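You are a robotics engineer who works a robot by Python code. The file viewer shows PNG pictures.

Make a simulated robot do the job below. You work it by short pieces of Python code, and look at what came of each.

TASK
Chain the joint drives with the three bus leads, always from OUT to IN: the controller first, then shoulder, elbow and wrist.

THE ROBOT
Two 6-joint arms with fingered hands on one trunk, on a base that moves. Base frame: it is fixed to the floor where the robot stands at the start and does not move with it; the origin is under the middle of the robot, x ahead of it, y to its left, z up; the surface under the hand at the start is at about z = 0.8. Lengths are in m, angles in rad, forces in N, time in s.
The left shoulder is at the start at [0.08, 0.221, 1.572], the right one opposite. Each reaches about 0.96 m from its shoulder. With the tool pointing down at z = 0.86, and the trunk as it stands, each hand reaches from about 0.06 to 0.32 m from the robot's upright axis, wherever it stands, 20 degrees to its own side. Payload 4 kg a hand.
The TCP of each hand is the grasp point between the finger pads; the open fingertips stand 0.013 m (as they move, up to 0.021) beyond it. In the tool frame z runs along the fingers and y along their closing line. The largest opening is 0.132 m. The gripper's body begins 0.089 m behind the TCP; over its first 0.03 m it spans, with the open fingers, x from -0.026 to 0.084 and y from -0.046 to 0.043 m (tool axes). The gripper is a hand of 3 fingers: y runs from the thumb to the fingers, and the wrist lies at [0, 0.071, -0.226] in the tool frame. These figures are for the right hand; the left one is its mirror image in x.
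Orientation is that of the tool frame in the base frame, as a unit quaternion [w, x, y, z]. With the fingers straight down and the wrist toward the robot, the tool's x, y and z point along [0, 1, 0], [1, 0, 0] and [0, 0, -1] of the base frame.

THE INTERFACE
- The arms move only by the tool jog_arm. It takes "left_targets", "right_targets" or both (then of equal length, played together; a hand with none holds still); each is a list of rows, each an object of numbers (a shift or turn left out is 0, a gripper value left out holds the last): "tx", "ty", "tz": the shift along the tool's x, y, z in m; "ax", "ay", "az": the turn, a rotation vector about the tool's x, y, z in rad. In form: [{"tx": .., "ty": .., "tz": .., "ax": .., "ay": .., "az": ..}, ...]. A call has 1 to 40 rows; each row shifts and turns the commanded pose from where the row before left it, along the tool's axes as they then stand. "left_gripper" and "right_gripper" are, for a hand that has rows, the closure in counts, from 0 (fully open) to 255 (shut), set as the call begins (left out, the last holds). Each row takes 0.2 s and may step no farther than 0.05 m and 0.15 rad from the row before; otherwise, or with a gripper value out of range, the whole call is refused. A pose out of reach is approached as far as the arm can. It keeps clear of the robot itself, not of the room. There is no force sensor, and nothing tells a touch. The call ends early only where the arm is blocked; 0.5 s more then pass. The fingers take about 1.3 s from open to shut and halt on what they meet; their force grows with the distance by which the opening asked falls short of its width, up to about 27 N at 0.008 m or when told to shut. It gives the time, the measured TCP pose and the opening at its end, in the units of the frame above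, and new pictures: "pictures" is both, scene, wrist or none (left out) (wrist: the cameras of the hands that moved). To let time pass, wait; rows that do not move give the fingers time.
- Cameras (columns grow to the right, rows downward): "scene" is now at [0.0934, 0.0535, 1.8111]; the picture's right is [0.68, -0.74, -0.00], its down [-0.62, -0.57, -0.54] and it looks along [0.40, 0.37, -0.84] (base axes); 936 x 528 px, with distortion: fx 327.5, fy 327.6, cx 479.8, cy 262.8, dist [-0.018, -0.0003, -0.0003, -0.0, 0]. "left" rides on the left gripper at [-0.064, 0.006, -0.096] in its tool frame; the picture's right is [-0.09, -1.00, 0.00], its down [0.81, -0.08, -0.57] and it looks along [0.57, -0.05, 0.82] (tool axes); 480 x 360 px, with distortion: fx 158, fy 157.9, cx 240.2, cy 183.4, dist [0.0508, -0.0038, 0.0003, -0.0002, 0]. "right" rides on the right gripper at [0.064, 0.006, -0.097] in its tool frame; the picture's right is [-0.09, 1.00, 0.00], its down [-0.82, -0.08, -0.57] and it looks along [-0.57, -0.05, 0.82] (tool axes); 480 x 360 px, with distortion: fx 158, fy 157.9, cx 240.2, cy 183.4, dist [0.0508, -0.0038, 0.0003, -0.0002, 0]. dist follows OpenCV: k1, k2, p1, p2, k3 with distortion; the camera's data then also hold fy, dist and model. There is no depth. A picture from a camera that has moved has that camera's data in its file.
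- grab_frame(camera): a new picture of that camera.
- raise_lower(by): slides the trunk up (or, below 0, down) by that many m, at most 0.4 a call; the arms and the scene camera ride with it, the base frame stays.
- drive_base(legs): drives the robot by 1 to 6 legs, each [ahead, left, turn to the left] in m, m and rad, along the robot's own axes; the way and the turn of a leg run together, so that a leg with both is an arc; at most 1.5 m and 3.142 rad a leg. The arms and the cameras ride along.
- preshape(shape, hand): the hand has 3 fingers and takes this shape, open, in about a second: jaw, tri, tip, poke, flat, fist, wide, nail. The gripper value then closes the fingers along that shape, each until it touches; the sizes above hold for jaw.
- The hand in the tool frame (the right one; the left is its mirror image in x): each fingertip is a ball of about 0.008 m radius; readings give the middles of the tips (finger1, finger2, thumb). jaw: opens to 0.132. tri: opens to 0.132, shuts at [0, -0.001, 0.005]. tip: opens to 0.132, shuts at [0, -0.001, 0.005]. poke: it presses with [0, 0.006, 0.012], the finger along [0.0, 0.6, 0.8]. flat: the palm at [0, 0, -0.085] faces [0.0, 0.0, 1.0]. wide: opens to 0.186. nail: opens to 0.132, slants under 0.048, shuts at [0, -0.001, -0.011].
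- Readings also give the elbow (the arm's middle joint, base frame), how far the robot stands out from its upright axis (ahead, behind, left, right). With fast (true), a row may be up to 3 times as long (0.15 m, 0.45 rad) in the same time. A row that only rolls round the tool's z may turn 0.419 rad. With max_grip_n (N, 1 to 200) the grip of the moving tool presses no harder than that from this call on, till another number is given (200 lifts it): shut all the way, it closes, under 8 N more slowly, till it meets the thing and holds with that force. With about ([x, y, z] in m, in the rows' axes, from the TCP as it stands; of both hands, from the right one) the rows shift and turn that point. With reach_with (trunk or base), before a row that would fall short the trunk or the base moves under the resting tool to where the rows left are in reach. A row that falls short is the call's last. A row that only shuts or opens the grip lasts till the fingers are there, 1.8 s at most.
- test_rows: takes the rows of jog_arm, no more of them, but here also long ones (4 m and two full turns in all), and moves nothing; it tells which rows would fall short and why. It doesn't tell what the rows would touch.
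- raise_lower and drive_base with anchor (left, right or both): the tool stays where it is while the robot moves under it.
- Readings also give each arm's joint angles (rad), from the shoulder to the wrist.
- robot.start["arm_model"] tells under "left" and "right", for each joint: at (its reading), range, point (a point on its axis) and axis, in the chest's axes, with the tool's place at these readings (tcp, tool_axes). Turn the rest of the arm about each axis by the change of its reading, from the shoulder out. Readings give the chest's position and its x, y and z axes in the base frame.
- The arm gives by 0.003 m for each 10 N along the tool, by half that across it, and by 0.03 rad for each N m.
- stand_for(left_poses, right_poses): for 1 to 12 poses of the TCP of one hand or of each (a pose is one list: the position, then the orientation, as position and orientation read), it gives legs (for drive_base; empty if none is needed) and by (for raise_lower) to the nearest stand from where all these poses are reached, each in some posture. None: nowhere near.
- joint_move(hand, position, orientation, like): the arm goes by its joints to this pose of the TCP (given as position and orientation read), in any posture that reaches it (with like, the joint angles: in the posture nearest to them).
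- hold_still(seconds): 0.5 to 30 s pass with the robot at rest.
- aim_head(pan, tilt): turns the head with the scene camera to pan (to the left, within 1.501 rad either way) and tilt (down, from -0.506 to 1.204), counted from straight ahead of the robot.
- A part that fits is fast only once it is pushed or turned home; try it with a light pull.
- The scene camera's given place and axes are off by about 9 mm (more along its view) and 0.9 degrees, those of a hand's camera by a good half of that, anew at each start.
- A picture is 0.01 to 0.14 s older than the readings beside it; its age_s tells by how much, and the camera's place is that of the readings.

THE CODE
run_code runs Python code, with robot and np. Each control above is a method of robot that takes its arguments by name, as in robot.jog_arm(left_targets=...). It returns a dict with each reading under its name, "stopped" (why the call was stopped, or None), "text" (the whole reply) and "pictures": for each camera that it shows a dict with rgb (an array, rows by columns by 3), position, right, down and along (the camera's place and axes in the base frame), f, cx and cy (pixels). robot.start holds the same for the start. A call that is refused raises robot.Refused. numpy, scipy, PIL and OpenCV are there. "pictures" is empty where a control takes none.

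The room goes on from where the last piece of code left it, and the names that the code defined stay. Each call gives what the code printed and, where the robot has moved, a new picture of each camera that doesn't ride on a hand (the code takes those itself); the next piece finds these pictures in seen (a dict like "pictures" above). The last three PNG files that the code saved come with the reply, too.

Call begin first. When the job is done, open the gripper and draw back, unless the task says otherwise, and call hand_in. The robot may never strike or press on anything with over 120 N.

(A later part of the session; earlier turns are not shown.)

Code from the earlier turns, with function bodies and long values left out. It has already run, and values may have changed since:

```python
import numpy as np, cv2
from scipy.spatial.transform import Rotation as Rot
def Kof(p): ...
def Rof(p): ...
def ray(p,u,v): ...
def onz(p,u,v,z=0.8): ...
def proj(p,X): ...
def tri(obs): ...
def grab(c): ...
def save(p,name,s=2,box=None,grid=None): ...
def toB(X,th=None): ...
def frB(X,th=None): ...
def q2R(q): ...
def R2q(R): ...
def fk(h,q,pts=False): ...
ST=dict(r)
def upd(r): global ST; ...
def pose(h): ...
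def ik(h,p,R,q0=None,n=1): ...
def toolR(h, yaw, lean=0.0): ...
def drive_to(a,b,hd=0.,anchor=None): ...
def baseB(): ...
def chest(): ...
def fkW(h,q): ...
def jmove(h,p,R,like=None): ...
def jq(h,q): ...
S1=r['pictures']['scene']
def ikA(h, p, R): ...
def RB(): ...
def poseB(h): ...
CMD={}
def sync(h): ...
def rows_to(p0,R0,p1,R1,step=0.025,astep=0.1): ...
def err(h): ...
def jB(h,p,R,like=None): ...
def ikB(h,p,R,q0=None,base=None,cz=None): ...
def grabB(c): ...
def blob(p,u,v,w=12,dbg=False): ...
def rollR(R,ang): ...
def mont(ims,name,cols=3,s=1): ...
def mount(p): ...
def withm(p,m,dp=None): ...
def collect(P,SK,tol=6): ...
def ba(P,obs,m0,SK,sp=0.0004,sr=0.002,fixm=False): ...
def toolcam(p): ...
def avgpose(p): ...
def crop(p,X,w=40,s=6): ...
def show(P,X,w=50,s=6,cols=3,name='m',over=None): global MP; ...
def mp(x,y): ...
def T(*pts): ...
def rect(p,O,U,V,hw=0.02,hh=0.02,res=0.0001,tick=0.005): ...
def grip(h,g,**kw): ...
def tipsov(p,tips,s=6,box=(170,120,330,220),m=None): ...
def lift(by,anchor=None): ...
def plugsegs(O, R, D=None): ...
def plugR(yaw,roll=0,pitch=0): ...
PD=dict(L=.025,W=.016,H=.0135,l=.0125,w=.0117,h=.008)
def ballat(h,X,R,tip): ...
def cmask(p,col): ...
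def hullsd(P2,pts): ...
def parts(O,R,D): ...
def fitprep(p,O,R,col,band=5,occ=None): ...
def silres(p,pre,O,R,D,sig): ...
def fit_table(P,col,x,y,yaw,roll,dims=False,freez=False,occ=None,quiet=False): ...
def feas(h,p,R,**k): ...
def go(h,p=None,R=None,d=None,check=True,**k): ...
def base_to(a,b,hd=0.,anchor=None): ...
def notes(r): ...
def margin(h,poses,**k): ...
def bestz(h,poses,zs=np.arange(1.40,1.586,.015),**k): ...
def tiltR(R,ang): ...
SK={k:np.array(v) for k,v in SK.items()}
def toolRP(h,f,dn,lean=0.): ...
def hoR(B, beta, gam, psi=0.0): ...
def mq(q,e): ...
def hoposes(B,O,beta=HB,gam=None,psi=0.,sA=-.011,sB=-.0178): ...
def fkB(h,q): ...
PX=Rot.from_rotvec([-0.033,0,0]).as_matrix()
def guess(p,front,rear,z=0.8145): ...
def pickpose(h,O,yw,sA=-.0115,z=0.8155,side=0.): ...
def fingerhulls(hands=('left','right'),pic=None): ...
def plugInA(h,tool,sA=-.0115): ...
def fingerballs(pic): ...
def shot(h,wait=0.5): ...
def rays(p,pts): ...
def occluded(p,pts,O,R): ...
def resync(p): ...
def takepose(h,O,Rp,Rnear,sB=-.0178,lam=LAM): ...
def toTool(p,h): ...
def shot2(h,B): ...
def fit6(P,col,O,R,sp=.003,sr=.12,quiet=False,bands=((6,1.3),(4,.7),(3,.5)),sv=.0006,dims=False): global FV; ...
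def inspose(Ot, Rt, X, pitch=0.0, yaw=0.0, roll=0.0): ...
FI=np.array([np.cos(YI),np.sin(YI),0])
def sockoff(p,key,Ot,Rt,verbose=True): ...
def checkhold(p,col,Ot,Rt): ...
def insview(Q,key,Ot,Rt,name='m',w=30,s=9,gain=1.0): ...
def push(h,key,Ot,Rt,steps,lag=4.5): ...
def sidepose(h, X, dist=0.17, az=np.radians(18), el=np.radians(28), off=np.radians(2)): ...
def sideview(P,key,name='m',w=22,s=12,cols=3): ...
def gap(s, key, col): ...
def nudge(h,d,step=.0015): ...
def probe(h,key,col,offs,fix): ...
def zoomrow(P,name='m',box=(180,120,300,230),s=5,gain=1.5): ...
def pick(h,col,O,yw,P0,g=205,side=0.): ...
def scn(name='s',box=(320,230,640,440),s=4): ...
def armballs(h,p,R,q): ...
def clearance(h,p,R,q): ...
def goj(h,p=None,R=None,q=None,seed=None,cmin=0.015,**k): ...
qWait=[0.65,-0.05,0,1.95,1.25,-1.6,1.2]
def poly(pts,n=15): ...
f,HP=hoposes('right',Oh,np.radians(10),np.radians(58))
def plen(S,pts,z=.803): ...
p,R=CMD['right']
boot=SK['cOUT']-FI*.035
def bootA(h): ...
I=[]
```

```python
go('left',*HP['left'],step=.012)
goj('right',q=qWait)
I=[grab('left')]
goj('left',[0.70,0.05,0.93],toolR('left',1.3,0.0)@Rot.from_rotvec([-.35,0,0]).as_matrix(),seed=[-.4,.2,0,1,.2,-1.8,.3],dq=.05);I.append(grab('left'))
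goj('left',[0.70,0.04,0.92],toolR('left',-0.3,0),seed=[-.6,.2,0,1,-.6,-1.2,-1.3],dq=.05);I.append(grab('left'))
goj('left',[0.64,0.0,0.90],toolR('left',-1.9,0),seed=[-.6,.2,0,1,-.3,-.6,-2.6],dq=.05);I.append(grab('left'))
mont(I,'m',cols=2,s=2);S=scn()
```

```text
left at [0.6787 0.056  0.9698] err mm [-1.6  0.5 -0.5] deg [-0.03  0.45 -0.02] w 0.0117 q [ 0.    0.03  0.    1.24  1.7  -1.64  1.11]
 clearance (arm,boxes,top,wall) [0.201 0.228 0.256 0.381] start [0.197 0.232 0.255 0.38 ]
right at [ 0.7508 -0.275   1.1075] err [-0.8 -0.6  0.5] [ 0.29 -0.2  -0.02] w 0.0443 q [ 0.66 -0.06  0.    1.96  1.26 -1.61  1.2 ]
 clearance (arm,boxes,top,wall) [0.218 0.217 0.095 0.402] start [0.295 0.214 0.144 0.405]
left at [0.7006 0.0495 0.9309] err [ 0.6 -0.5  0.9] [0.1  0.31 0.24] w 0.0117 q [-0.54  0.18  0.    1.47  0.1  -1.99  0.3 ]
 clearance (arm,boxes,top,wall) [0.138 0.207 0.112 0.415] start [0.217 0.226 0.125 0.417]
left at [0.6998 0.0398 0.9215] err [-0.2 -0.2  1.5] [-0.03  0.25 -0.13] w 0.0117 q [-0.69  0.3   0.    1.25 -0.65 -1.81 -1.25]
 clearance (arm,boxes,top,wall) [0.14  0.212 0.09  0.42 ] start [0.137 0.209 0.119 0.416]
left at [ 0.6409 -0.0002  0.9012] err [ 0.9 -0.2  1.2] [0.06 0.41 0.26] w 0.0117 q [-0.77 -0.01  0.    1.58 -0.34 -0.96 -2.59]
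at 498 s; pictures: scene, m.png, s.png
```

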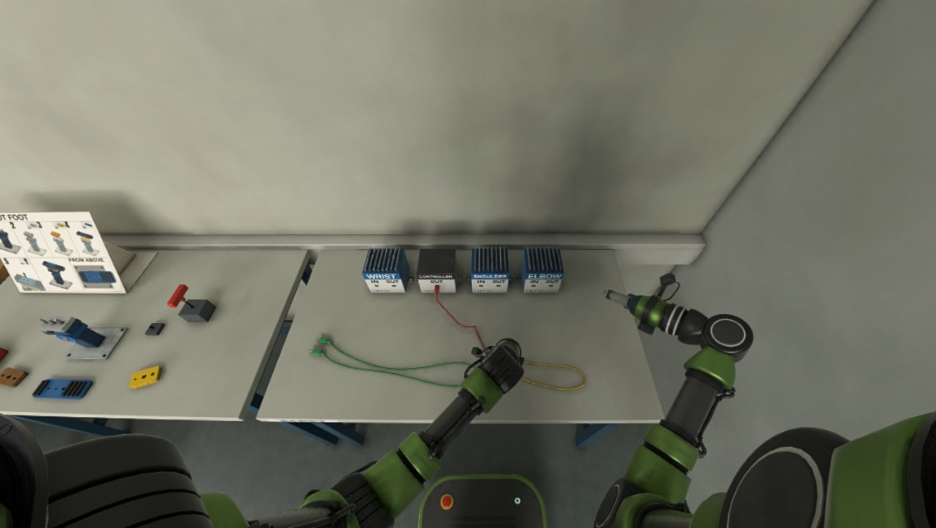

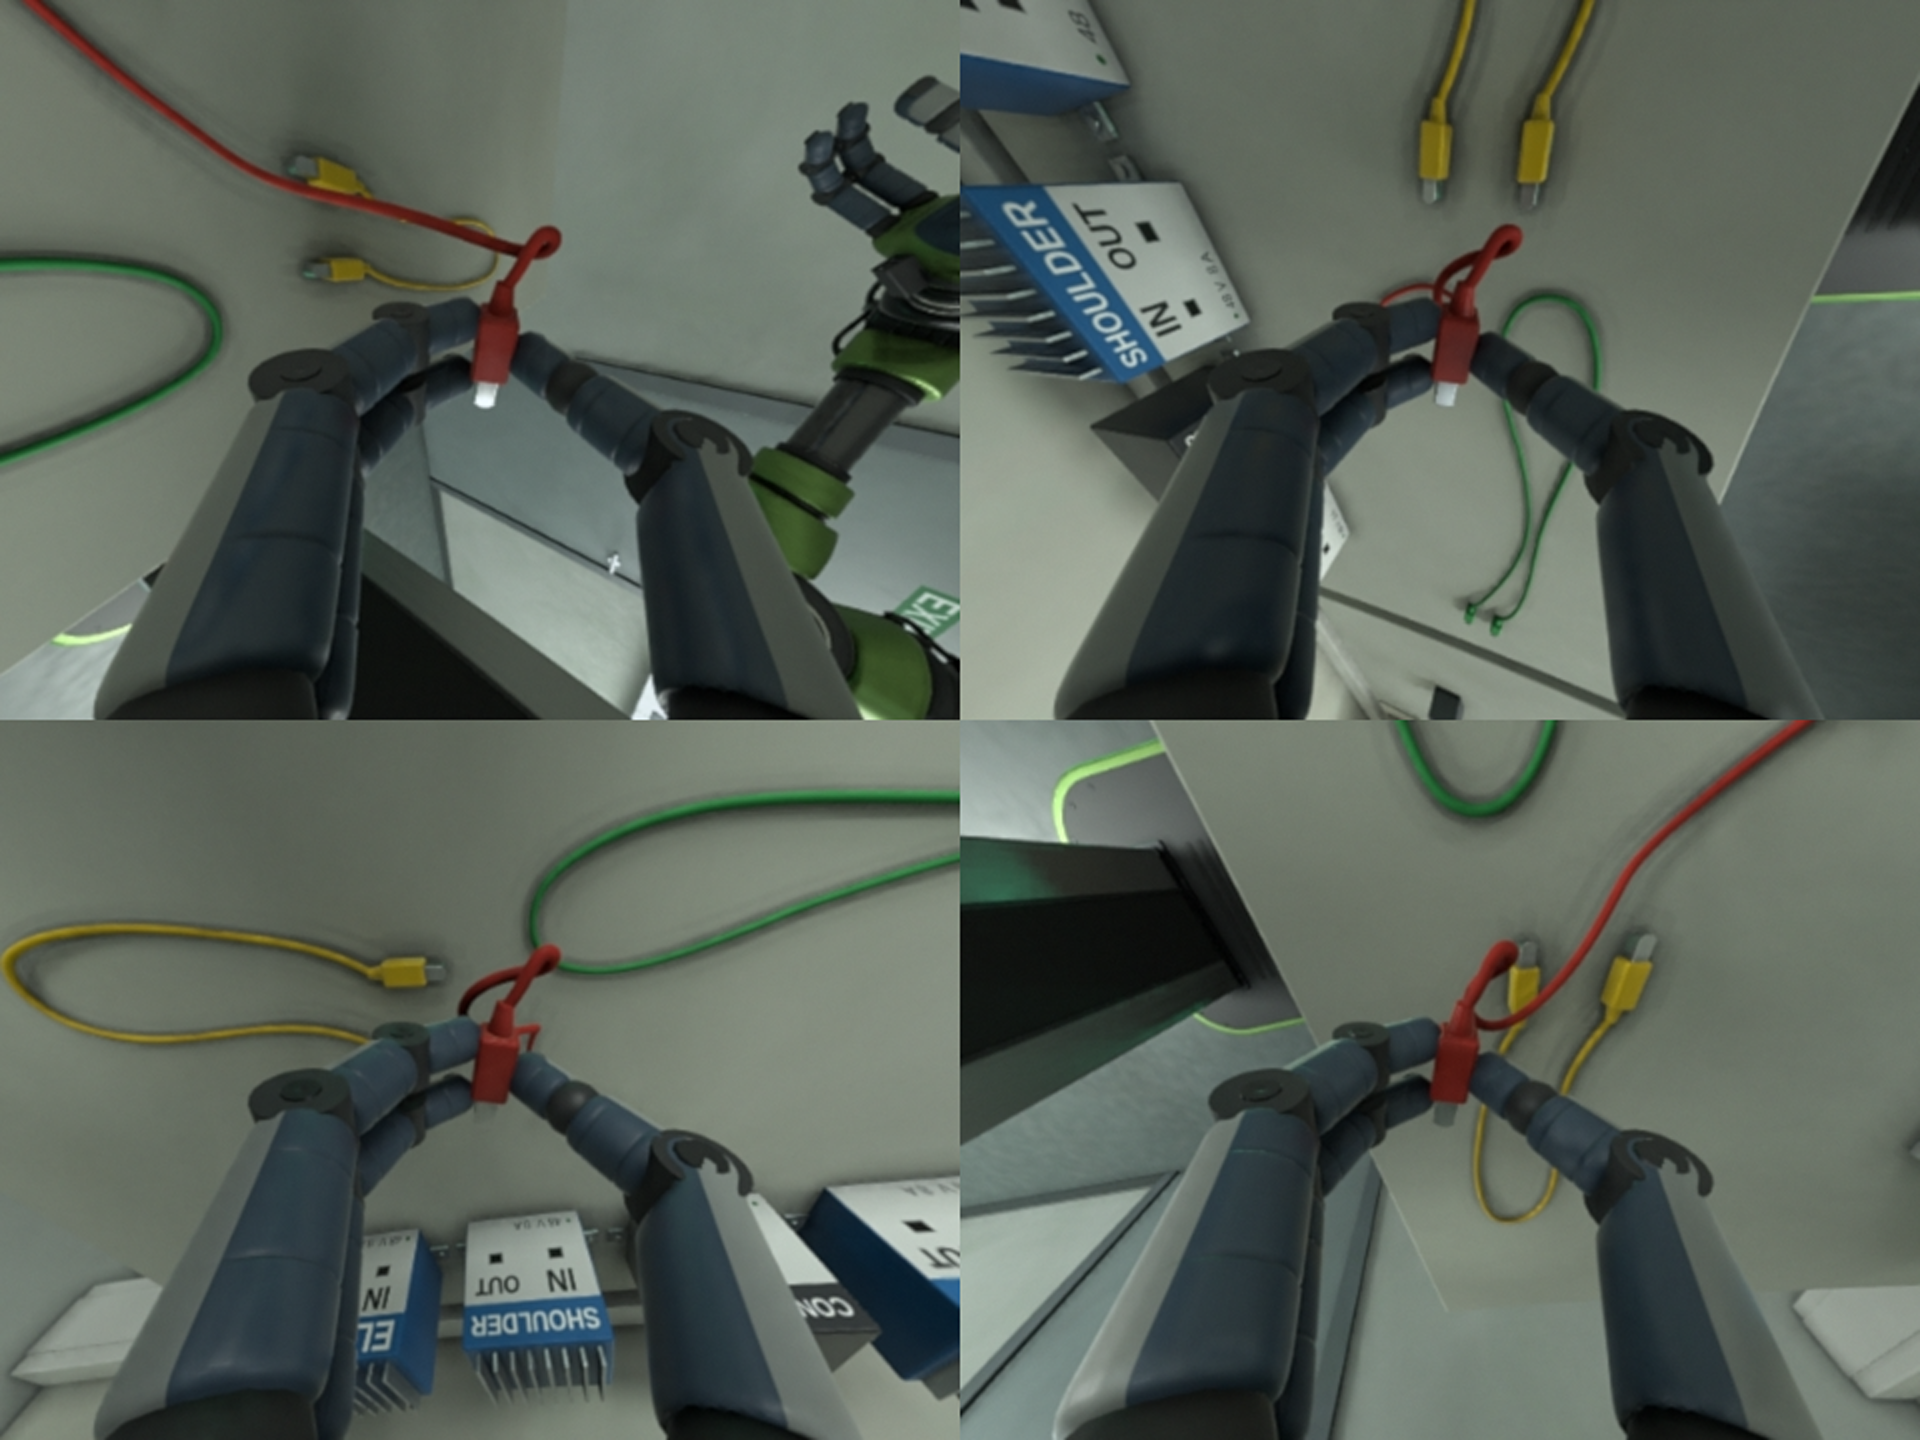

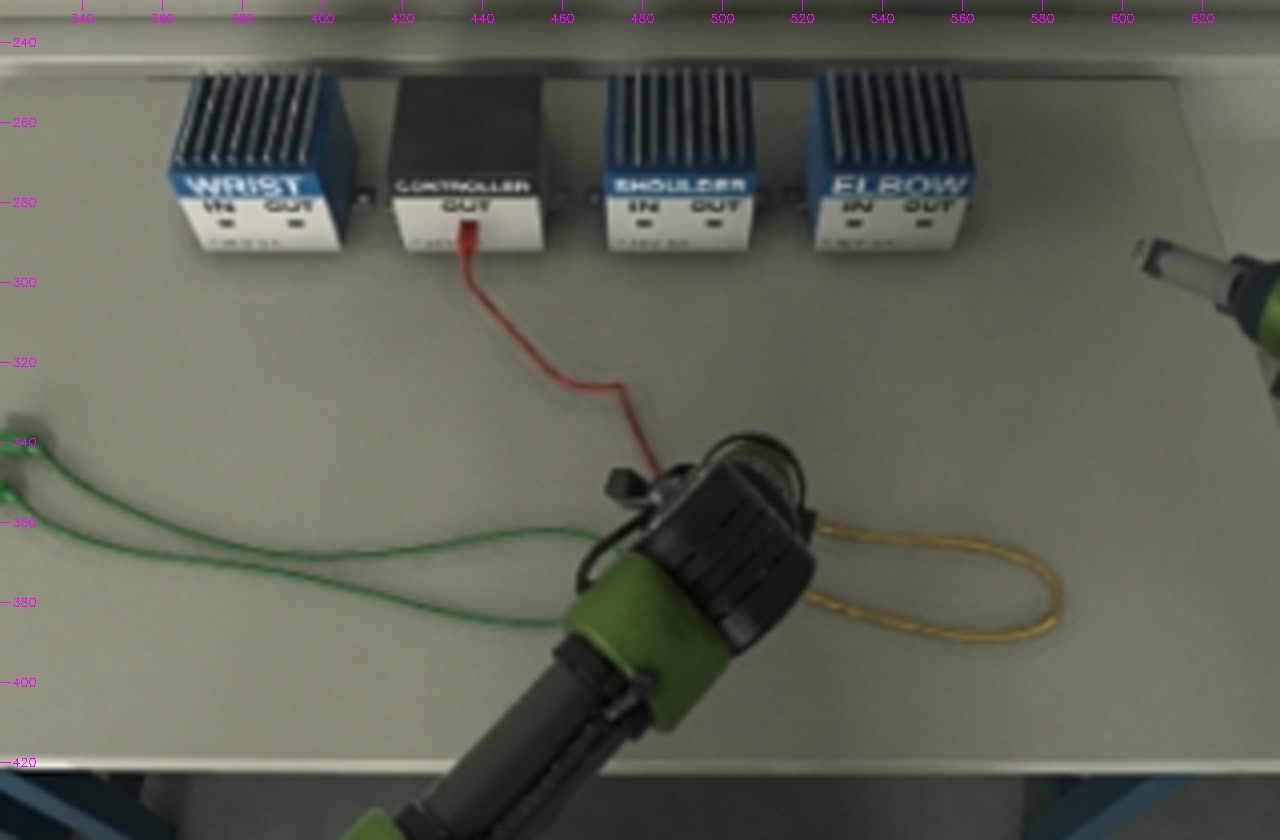

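```python
I=[]
dirn=np.array([-.74,-.67,.06])
for L in(.38,.41,.43):
    R=toolR('left',-2.2,0)@PX;b=boot+dirn*L;p=b+R[:,0]*.0235+[0,0,.008]
    go('left',p,R,step=.008 if L<.4 else .004);print(np.linalg.norm(bootA('left')-boot))
    S=grabB('scene');I.append(cv2.resize(S['rgb'][270:400,400:560],None,fx=4,fy=4,interpolation=cv2.INTER_CUBIC));I.append(cv2.resize(grab('left')['rgb'][:260,100:420],None,fx=2,fy=2))
mont(I[::2]+I[1::2],'m',cols=3)
```

```text
left at [ 0.6371 -0.067   0.876 ] err mm [-0.8  0.   0.7] deg [0.   0.35 0.23] w 0.0117 q [-0.84  0.13  0.    1.35 -0.17 -0.84 -2.85]
0.3809264388811982
left at [ 0.6153 -0.0871  0.8777] err mm [-0.4 -0.   0.6] deg [0.   0.35 0.23] w 0.0117 q [-0.91  0.13  0.    1.36 -0.22 -0.86 -2.76]
0.4106670186710516
left at [ 0.6012 -0.0997  0.8791] err mm [0.2 0.8 0.8] deg [0.   0.35 0.23] w 0.0117 q [-0.95  0.13  0.    1.36 -0.26 -0.87 -2.71]
0.4296362086200706
at 504 s; pictures: scene, m.png
```

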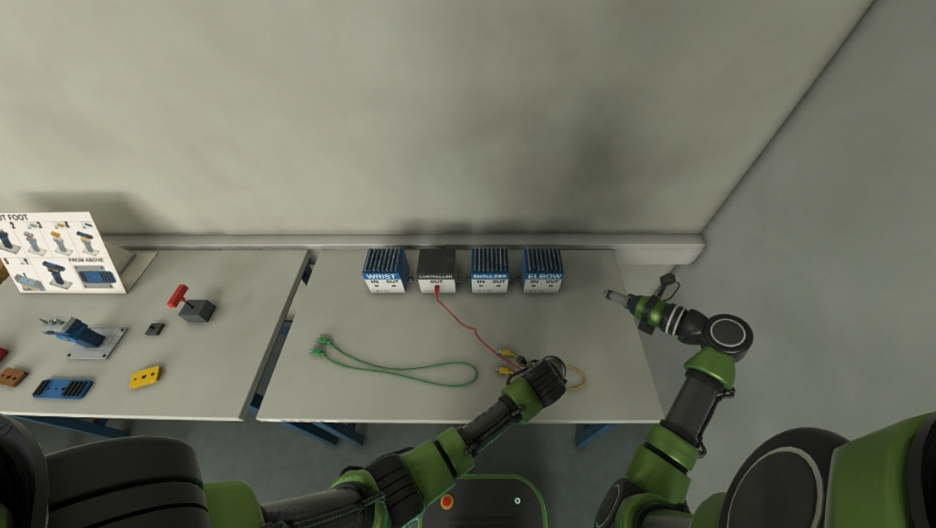

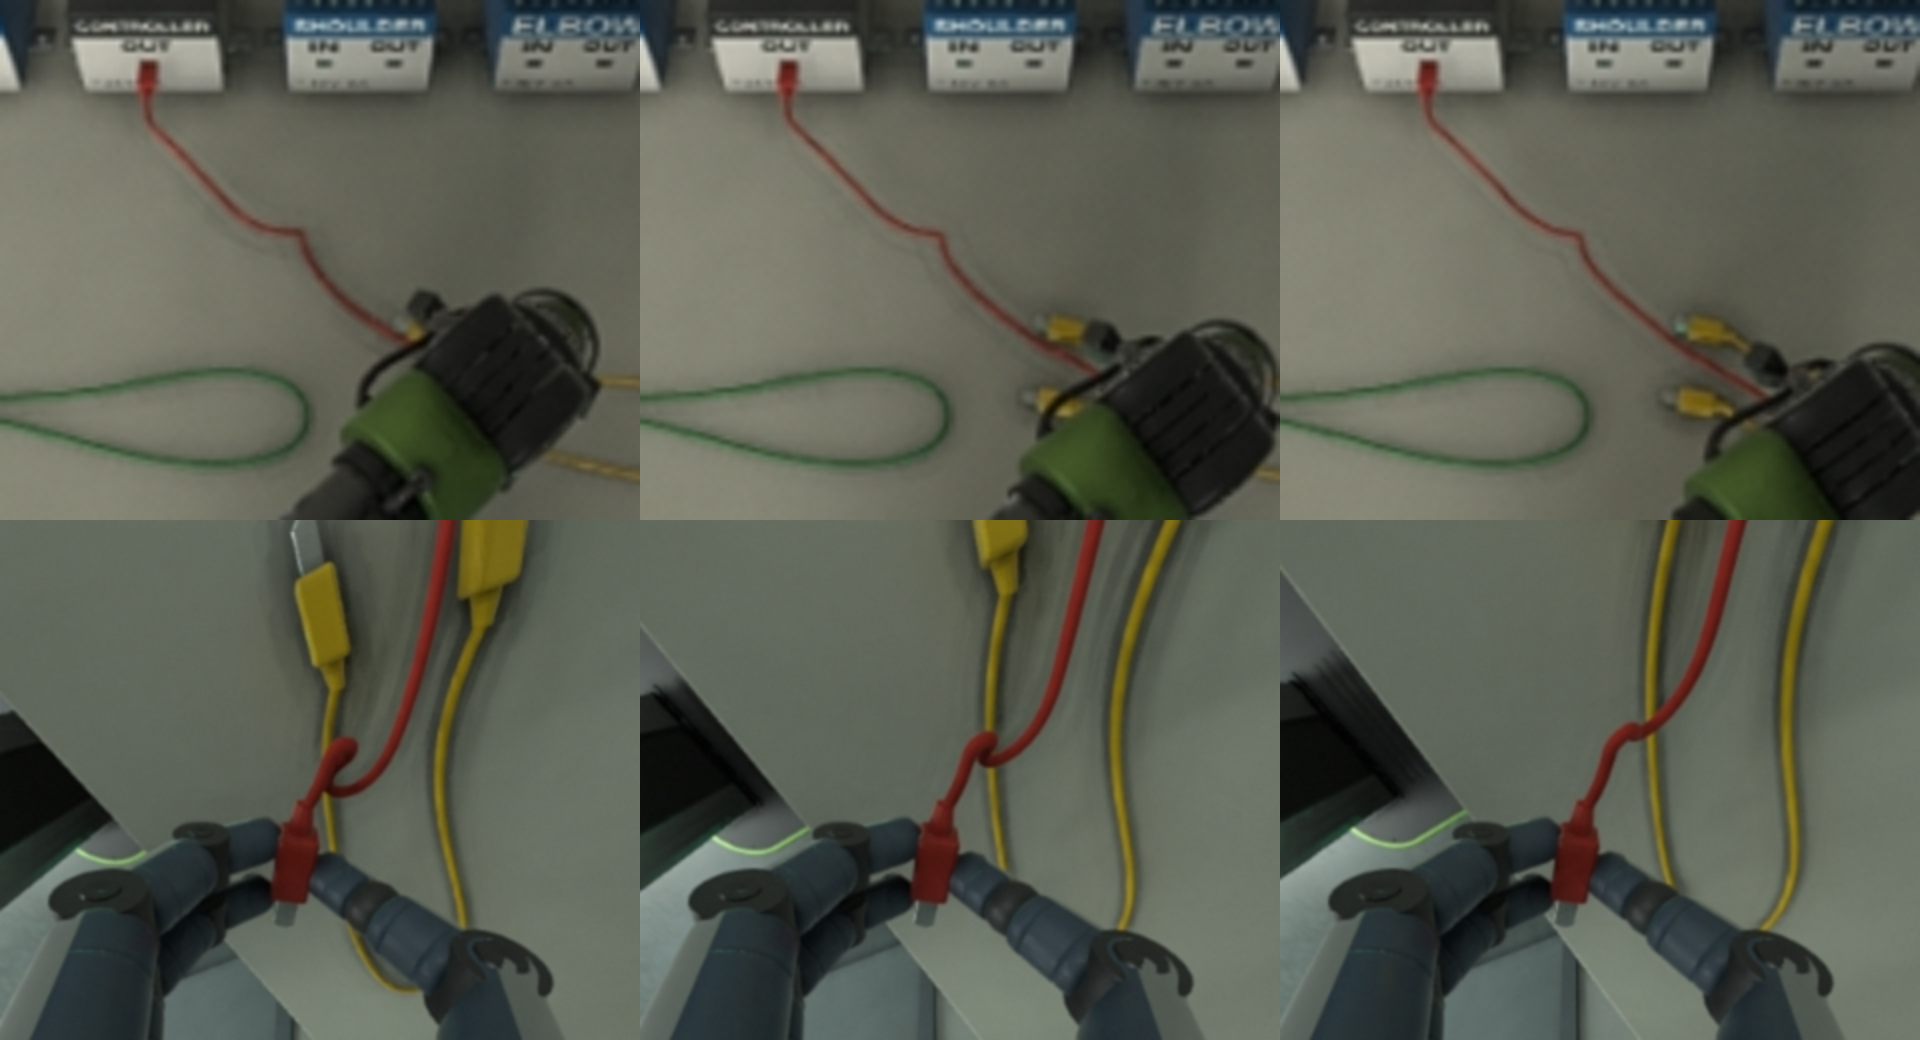

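```python
I=[]
for L in(.442,.452):
    R=toolR('left',-2.25,0)@PX;b=boot+dirn*L;p=b+R[:,0]*.0235+[0,0,.008]
    go('left',p,R,step=.003);print(np.linalg.norm(bootA('left')-boot))
    upd(robot.hold_still(seconds=1))
    S=grabB('scene');I.append(cv2.resize(S['rgb'][270:400,400:560],None,fx=4,fy=4,interpolation=cv2.INTER_CUBIC));I.append(cv2.resize(grab('left')['rgb'][:260,100:420],None,fx=2,fy=2))
go('left',d=-dirn*.02,step=.006)
mont(I[::2]+I[1::2],'m',cols=2)
```

```text
left at [ 0.5911 -0.11    0.8793] err mm [-0.1 -2.2  0.3] deg [ 0.03  0.16 -0.03] w 0.0117 q [-0.98  0.13  0.    1.36 -0.24 -0.86 -2.74]
0.44370935230968944
left at [ 0.5852 -0.1151  0.8809] err mm [ 1.4 -0.6  1.3] deg [0.03 0.16 0.07] w 0.0117 q [-1.    0.14  0.    1.36 -0.26 -0.87 -2.72]
0.4516277481062467
left at [ 0.5989 -0.1013  0.8786] err mm [ 0.3 -0.2  0.2] deg [0.03 0.16 0.07] w 0.0112 q [-0.95  0.13  0.    1.36 -0.22 -0.86 -2.78]
at 510 s; pictures: scene, m.png
```

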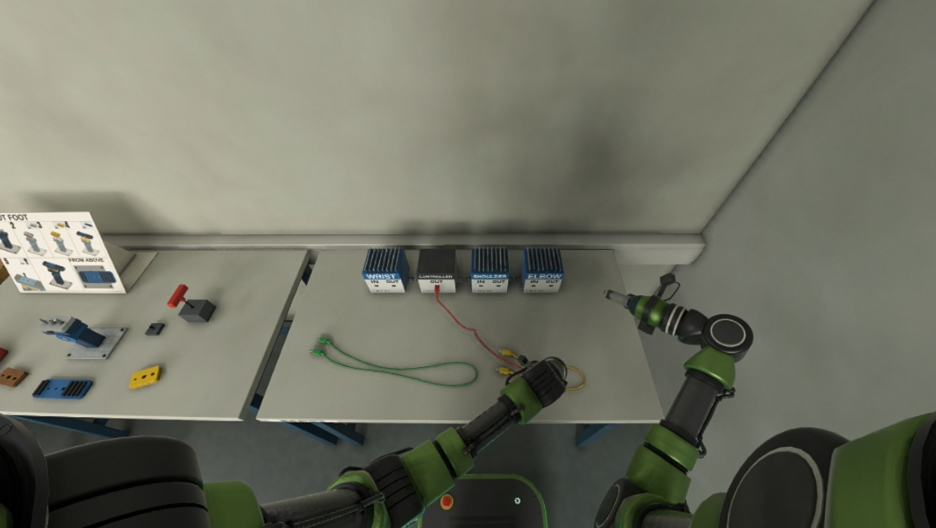

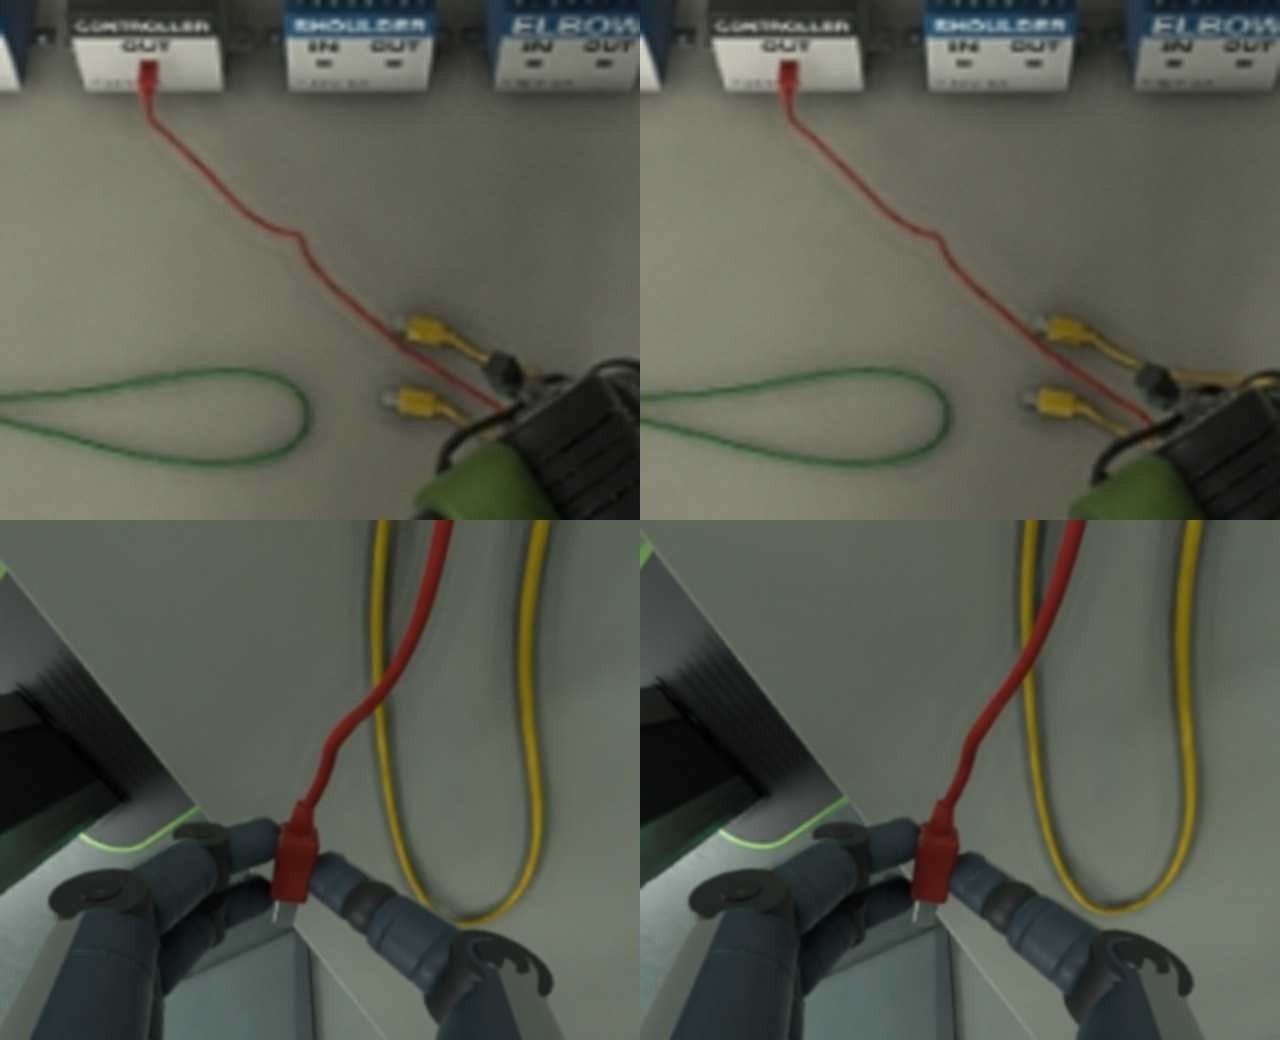

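```python
R=toolR('left',-2.15,0)@PX
go('left',[0.612,-0.035,0.85],R,step=.01)
go('left',[0.612,-0.035,0.8165],R,step=.005)
grip('left',200)
go('left',d=[0,0,.04],step=.008)
P=[shot('left')];save(P[0],'l',grid=20)
O,Rr,yw,_=fit_table(P,'r',0.606,-.045,-2.15,np.pi/2)
show(P,O-Rr[:,0]*.008,w=35,s=10,over=plugsegs(O,Rr))
p,Rg=pickpose('left',O,yw)
for b in((0.2,-0.12,0),(0.2,-0.16,0),(0.16,-0.1,-0.4),(0.15,-0.05,-0.5)):
    print(b,feas('left',p,Rg,base=b,q0=[-.3,.1,0,1.2,.3,-.8,2.5]))
```

```text
left at [ 0.6112 -0.0358  0.8516] err mm [-0.8 -0.8  1.6] deg [-0.    0.44 -0.02] w 0.0111 q [-0.84  0.03  0.    1.4  -0.22 -0.79 -2.78]
left at [ 0.6118 -0.0356  0.8177] err mm [-0.2 -0.6  1.2] deg [-0.    0.44 -0.02] w 0.0111 q [-0.84  0.06  0.    1.26 -0.25 -0.69 -2.74]
left grip 200 w 0.0286 [[-0.0128, 0.023, 0.0054], [0.0123, 0.0224, 0.0053], [-0.0005, -0.0225, 0.0041]]
left at [ 0.6113 -0.0348  0.856 ] err mm [-0.7  0.2 -0.5] deg [-0.    0.44 -0.02] w 0.029 q [-0.84  0.02  0.    1.42 -0.22 -0.81 -2.78]
O [ 0.598  -0.0482  0.8077] yaw -2.124 roll 1.571 pitch 0.000 rms 0.263 
(0.2, -0.12, 0) (np.True_, array([-0.366 , -0.1758,  0.    ,  1.4919,  0.1882, -0.6712,  2.8473]))
(0.2, -0.16, 0) (np.True_, array([-0.2328, -0.2062,  0.    ,  1.519 ,  0.3084, -0.6997,  2.6485]))
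(0.16, -0.1, -0.4) (np.True_, array([ 0.0786, -0.2938,  0.    ,  1.5915,  0.2329, -0.6625,  2.7738]))
(0.15, -0.05, -0.5) (np.False_, array([ 0.0443, -0.2769,  0.    ,  1.5781,  0.1006, -0.6445,  2.985 ]))
at 517 s; pictures: scene, l.png, m.png
```

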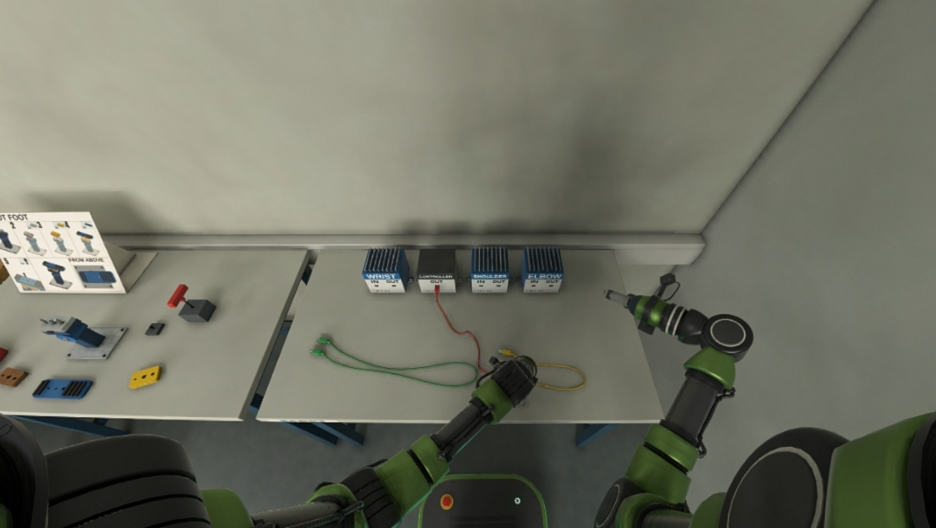

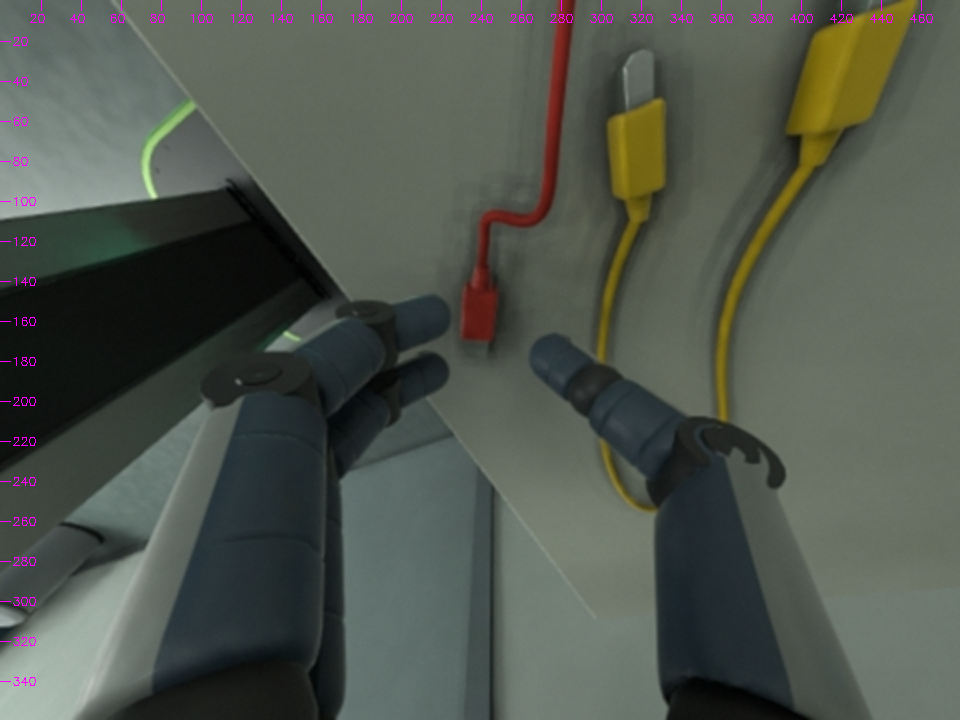

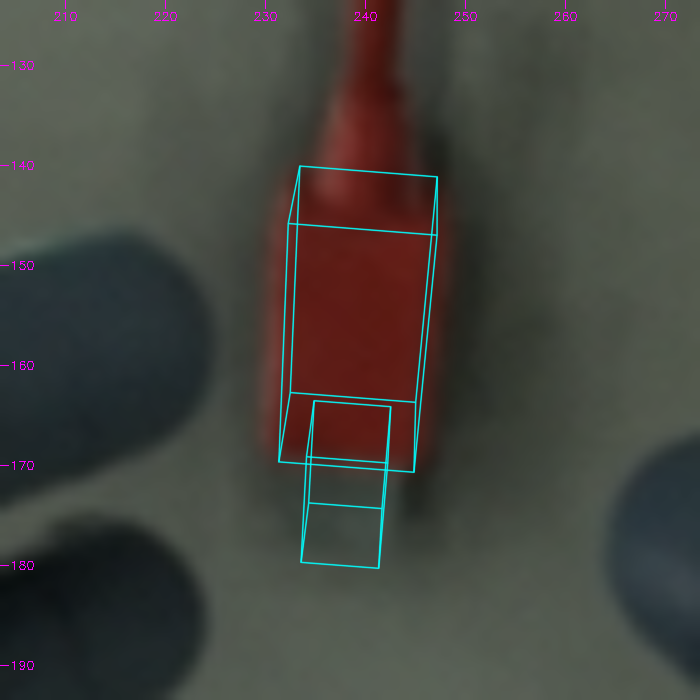

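```python
grip('left',120)
go('left',[0.615,-0.07,0.845],toolR('left',-1.9,-0.0));P=[shot('left')]
go('left',[0.605,-0.045,0.85],toolR('left',-1.2,-0.0));P.append(shot('left'))
go('left',[0.605,-0.045,0.845],toolR('left',-2.1,-0.0));P.append(shot('left'))
for roll in(np.pi/2,0):
    O6,R6=fit6(P,'r',O,plugR(yw,roll),sr=.3);print(O6,np.degrees(Rot.from_matrix(R6).as_euler('ZYX')))
O6,R6=fit6(P,'r',O,plugR(yw,np.pi/2),sr=.3)
show([dict(p,rgb=np.clip(p['rgb']*1.7,0,255).astype(np.uint8)) for p in P]*2,O6-R6[:,0]*.008,w=30,s=10)
show([dict(p,rgb=np.clip(p['rgb']*1.7,0,255).astype(np.uint8)) for p in P],O6-R6[:,0]*.008,w=30,s=10,name='m2',over=plugsegs(O6,R6))
show([dict(p,rgb=np.clip(p['rgb']*1.7,0,255).astype(np.uint8)) for p in P],O6-R6[:,0]*.008,w=30,s=10)
```

```text
left grip 120 w 0.0692 [[-0.0119, 0.0426, 0.0051], [0.0123, 0.0432, 0.0052], [-0.0002, -0.044, 0.004]]
left at [ 0.6131 -0.071   0.8455] err mm [-1.9 -1.   0.5] deg [-0.15  0.06  0.26] w 0.0693 q [-0.94  0.12  0.    1.27 -0.52 -0.85 -2.29]
left at [ 0.6033 -0.0463  0.8505] err mm [-1.7 -1.3  0.5] deg [-0.24  0.24  0.09] w 0.0693 q [-0.99  0.15  0.    1.24 -0.7  -1.3  -1.61]
left at [ 0.6039 -0.0456  0.8449] err mm [-1.1 -0.6 -0.1] deg [-0.11  0.32  0.04] w 0.0693 q [-0.88  0.03  0.    1.38 -0.32 -0.76 -2.62]
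fit6 d(f,w,t) mm [0.6 1.7 1. ] rot deg [-16.3  -2.2   6.6] sd [0.4 0.9 0.4] [0.9 0.3 0.9] views [[0.4, -0.3, 0.2, 0.5], [-0.5, -0.2, -0.1, 0.1], [0.0, 0.5, -0.0, 0.1]] rms 0.107 
[ 0.5966 -0.048   0.8112] [-122.8962   -6.7953   73.7375]
fit6 d(f,w,t) mm [ 0.9 -0.7  0.5] rot deg [-0.2 -1.9 -0. ] sd [0.4 0.4 1. ] [0.8 1.  0.3] views [[0.5, -0.3, 0.1, 0.9], [-0.3, 0.0, 0.1, 0.3], [-0.2, 0.3, -0.1, 0.7]] rms 0.122 
[ 0.5969 -0.0486  0.8087] [-121.6723   -1.853    -0.1836]
fit6 d(f,w,t) mm [0.6 1.7 1. ] rot deg [-16.3  -2.2   6.6] sd [0.4 0.9 0.4] [0.9 0.3 0.9] views [[0.4, -0.3, 0.2, 0.5], [-0.5, -0.2, -0.1, 0.1], [0.0, 0.5, -0.0, 0.1]] rms 0.107
at 525 s; pictures: scene, m2.png, m.png
```

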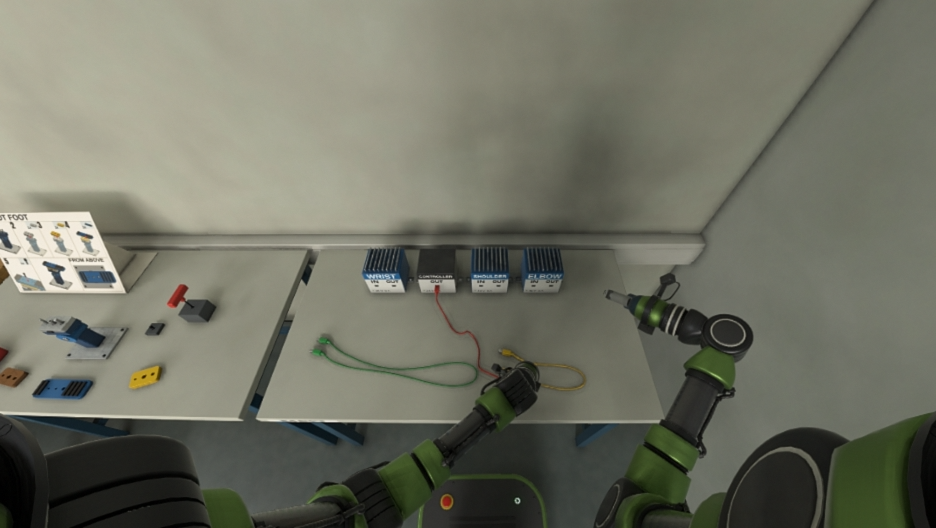

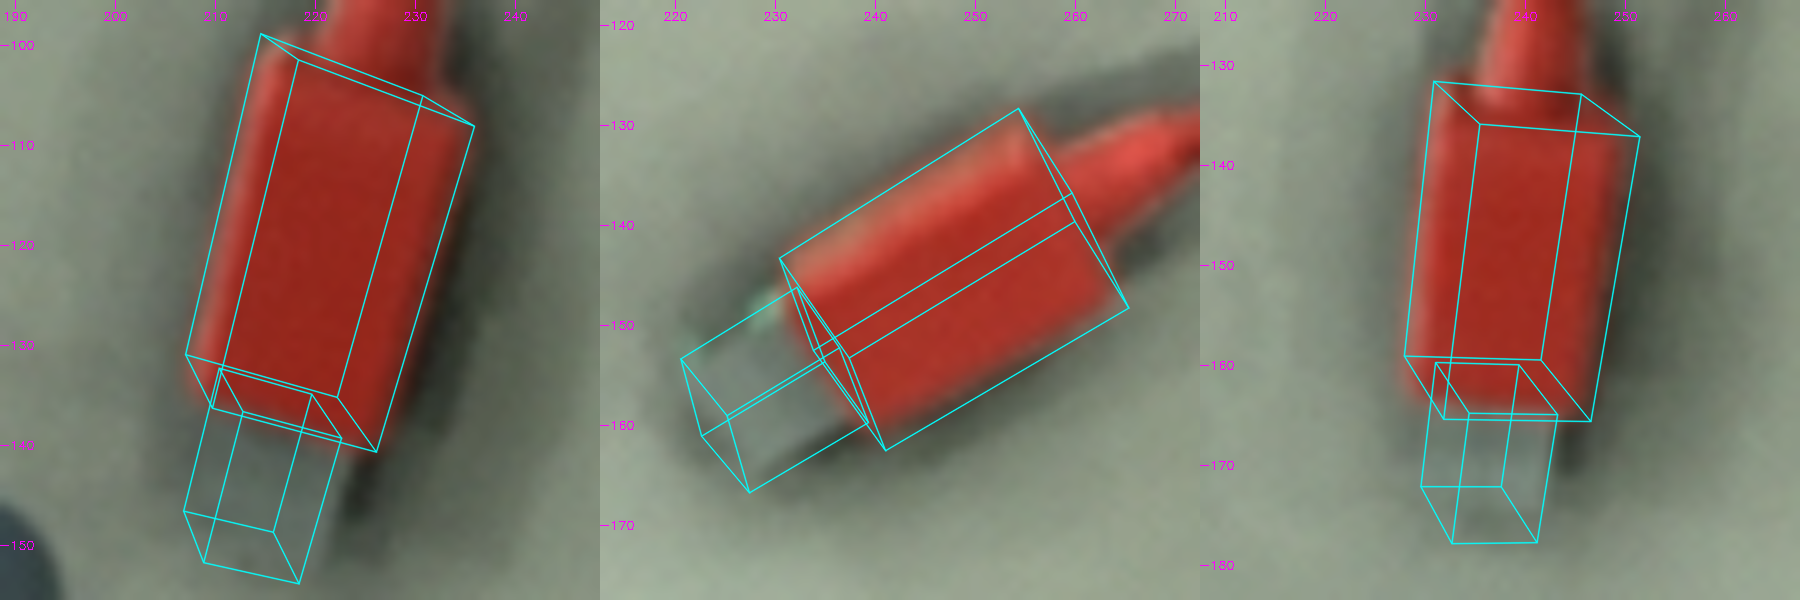

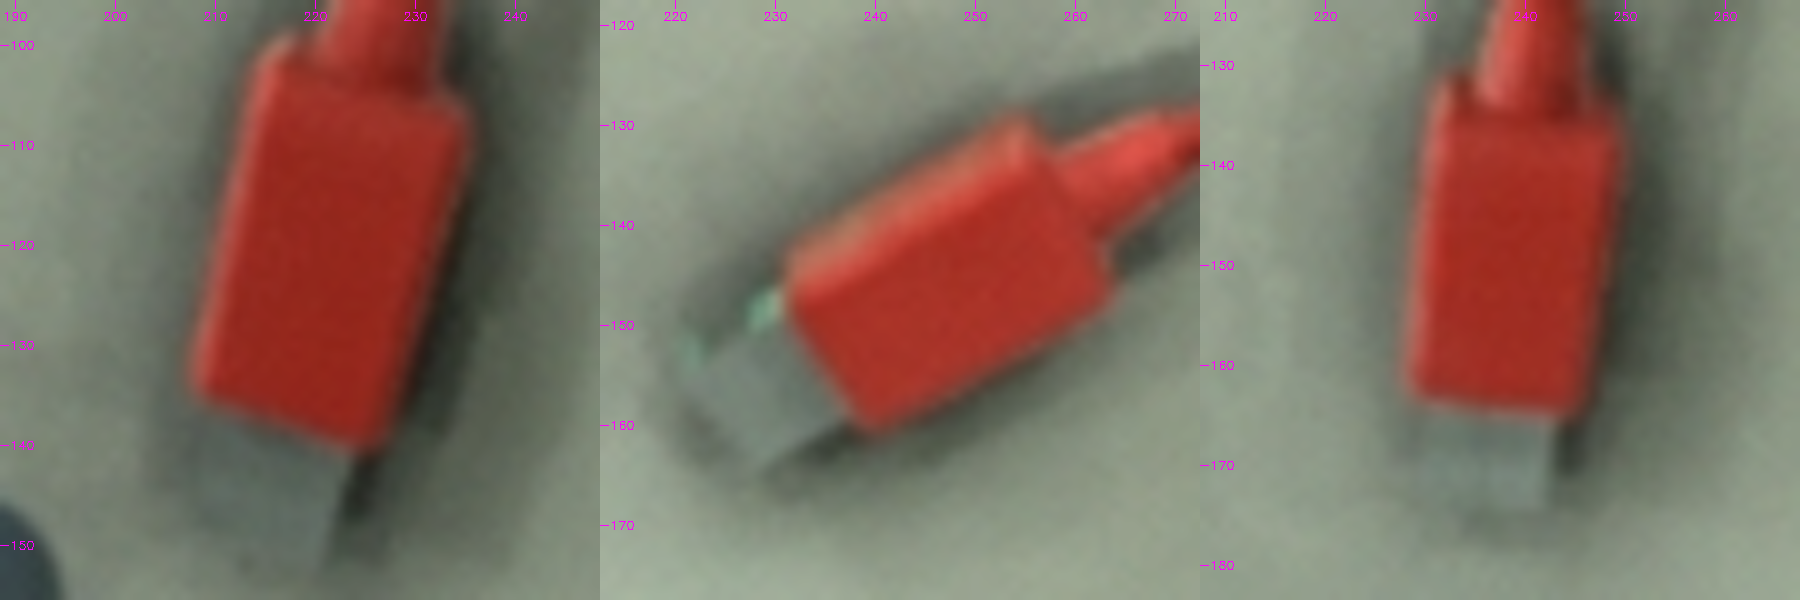

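```python
go('left',d=[0,0.03,.07])
goj('left',q=qWait,dq=.08)
O,Rr,yw,_=fit_table(P,'r',0.597,-.0486,-2.123,0)
def pickpose2(h,O,yw,s0=-.017,lean=np.radians(4),z=0.816):
    Rp=toolR(h,yw,lean);f=np.array([np.cos(yw),np.sin(yw),0]);p=O+s0*f-.0047*Rp[:,2];p[2]=z;return p,Rp@PX
p,Rg=pickpose2('right',O,yw);print(margin('right',[(p,Rg),(p+[0,0,.05],Rg)],seed=[-.4,.4,0,.9,.3,-1.8,.7]))
grip('right',195)
goj('right',p+[0,0,.04],Rg,seed=[-.4,.4,0,.9,.3,-1.8,.7])
P=[shot('right')];resync(P[0]);go('right',p+[0,0,.018],Rg);P.append(shot('right'))
O,Rr,yw,_=fit_table(P,'r',O[0],O[1],yw,0)
show(P,O-Rr[:,0]*.008,w=35,s=10,over=plugsegs(O,Rr))
```

```text
left at [ 0.6033 -0.0148  0.9149] err mm [-1.7  0.2 -0.1] deg [-0.26  0.39  0.04] w 0.0693 q [-0.83 -0.07  0.    1.69 -0.23 -0.95 -2.76]
 clearance (arm,boxes,top,wall) [0.182 0.179 0.114 0.307] start [0.161 0.306 0.111 0.511]
left at [0.7526 0.3996 1.106 ] err [ 0.1  2.  -1.9] [ 0.04  0.26 -0.11] w 0.0693 q [ 0.66 -0.06  0.    1.96  1.25 -1.61  1.2 ]
O [ 0.5967 -0.0492  0.8071] yaw -2.125 roll 0.000 pitch 0.000 rms 0.213 
0.043839402630289515
right grip 195 w 0.0295 [[0.0123, 0.0226, 0.0055], [-0.0121, 0.0235, 0.0048], [-0.0002, -0.0239, 0.0036]]
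 clearance (arm,boxes,top,wall) [0.3   0.201 0.05  0.387] start [0.322 0.246 0.287 0.392]
right at [ 0.6065 -0.0341  0.8552] err [ 0.7  0.4 -0.8] [ 0.37 -0.4   0.2 ] w 0.0295 q [-0.27  0.01  0.    1.43  0.46 -1.92  0.9 ]
right at [ 0.6061 -0.0352  0.8337] err mm [ 0.3 -0.6 -0.3] deg [-0.39  0.43  0.17] w 0.0295 q [-0.28  0.03  0.    1.34  0.45 -1.87  0.87]
O [ 0.5987 -0.048   0.8071] yaw -2.134 roll 0.000 pitch 0.000 rms 0.197
at 544 s; pictures: scene, m.png
```

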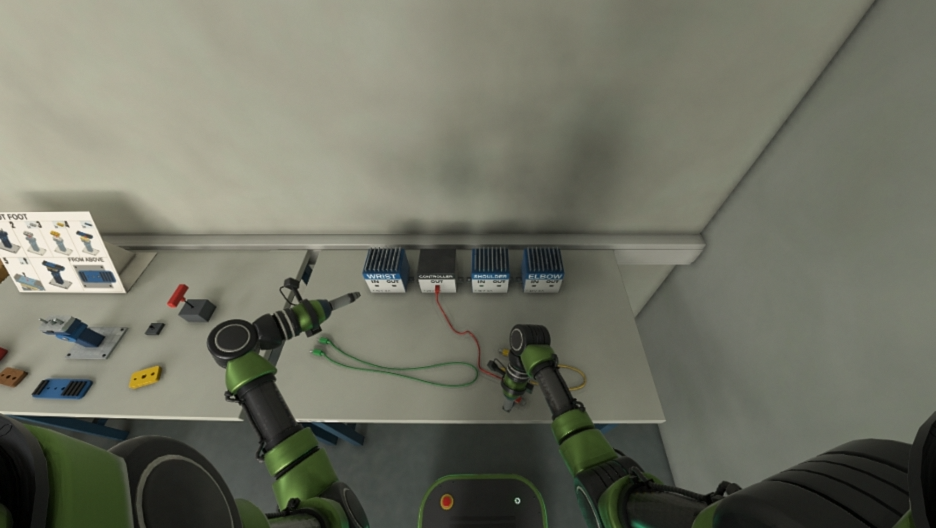

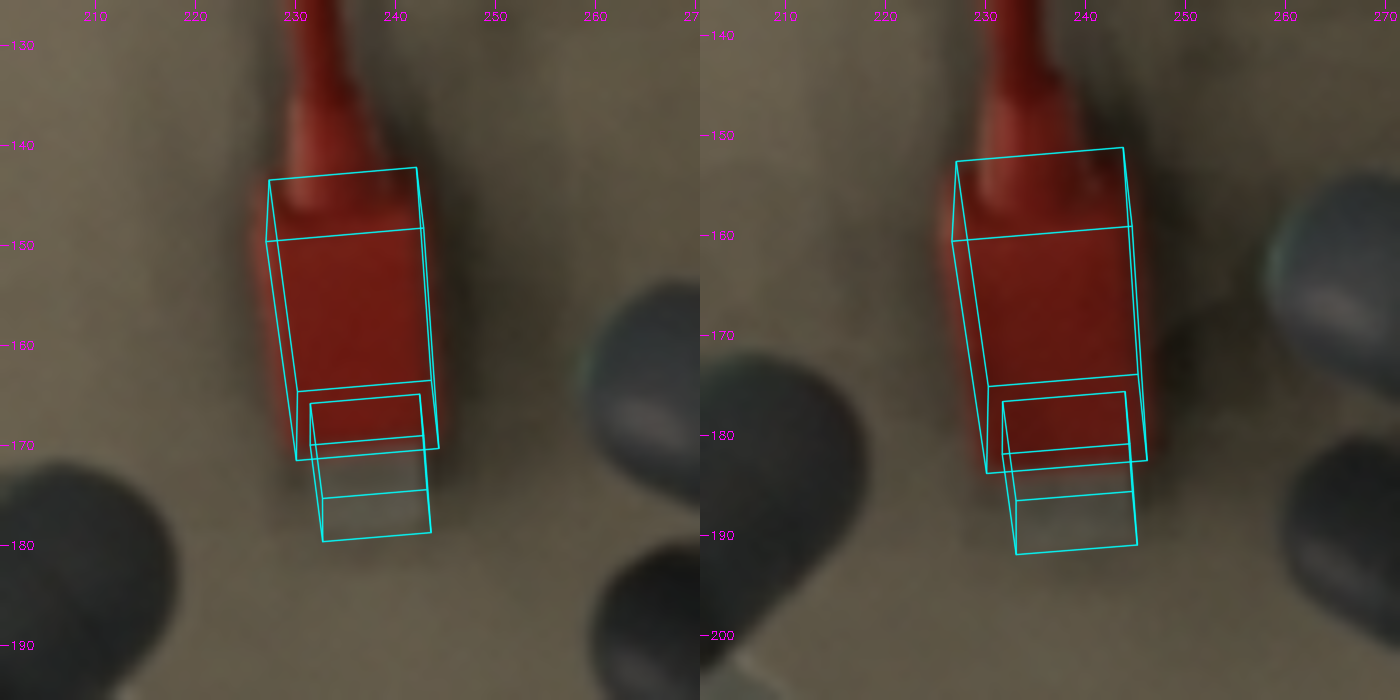

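```python
PD.update(W=.0157,H=.013)
p,Rg=pickpose2('right',O,yw,s0=-.0165,z=0.8155)
go('right',p+[0,0,.008],Rg,quiet=True);go('right',p,step=.004);P=[shot('right')]
grip('right',255,max_grip_n=12);P.append(shot('right'))
go('right',d=[0,0,.02],step=.005);P.append(shot('right'))
grip('right',255,max_grip_n=200);upd(robot.hold_still(seconds=1));P.append(shot('right'))
upd(robot.hold_still(seconds=3));P.append(shot('right'));print(ST['right_fingertips'])
zoomrow(P)
```

```text
right at [ 0.6077 -0.0349  0.8155] err mm [ 0.1 -1.1  0. ] deg [-0.32  0.2   0.21] w 0.0298 q [-0.27  0.06  0.    1.25  0.44 -1.82  0.85]
right grip 255 w 0.0066 [[0.0122, 0.0123, 0.0059], [-0.012, 0.0131, 0.0069], [0.0002, -0.0163, 0.0047]]
right at [ 0.6066 -0.0353  0.8345] err mm [-1.1 -1.6 -1. ] deg [-0.36  0.3   0.12] w 0.0111 q [-0.28  0.04  0.    1.34  0.45 -1.87  0.88]
right grip 255 w 0.0111 [[0.0119, 0.0103, 0.0052], [-0.0122, 0.0117, 0.0049], [0.0001, -0.013, 0.0024]]
[[0.0119, 0.0103, 0.0052], [-0.0122, 0.0117, 0.0049], [0.0001, -0.013, 0.0024]]
at 556 s; pictures: scene, m.png
```

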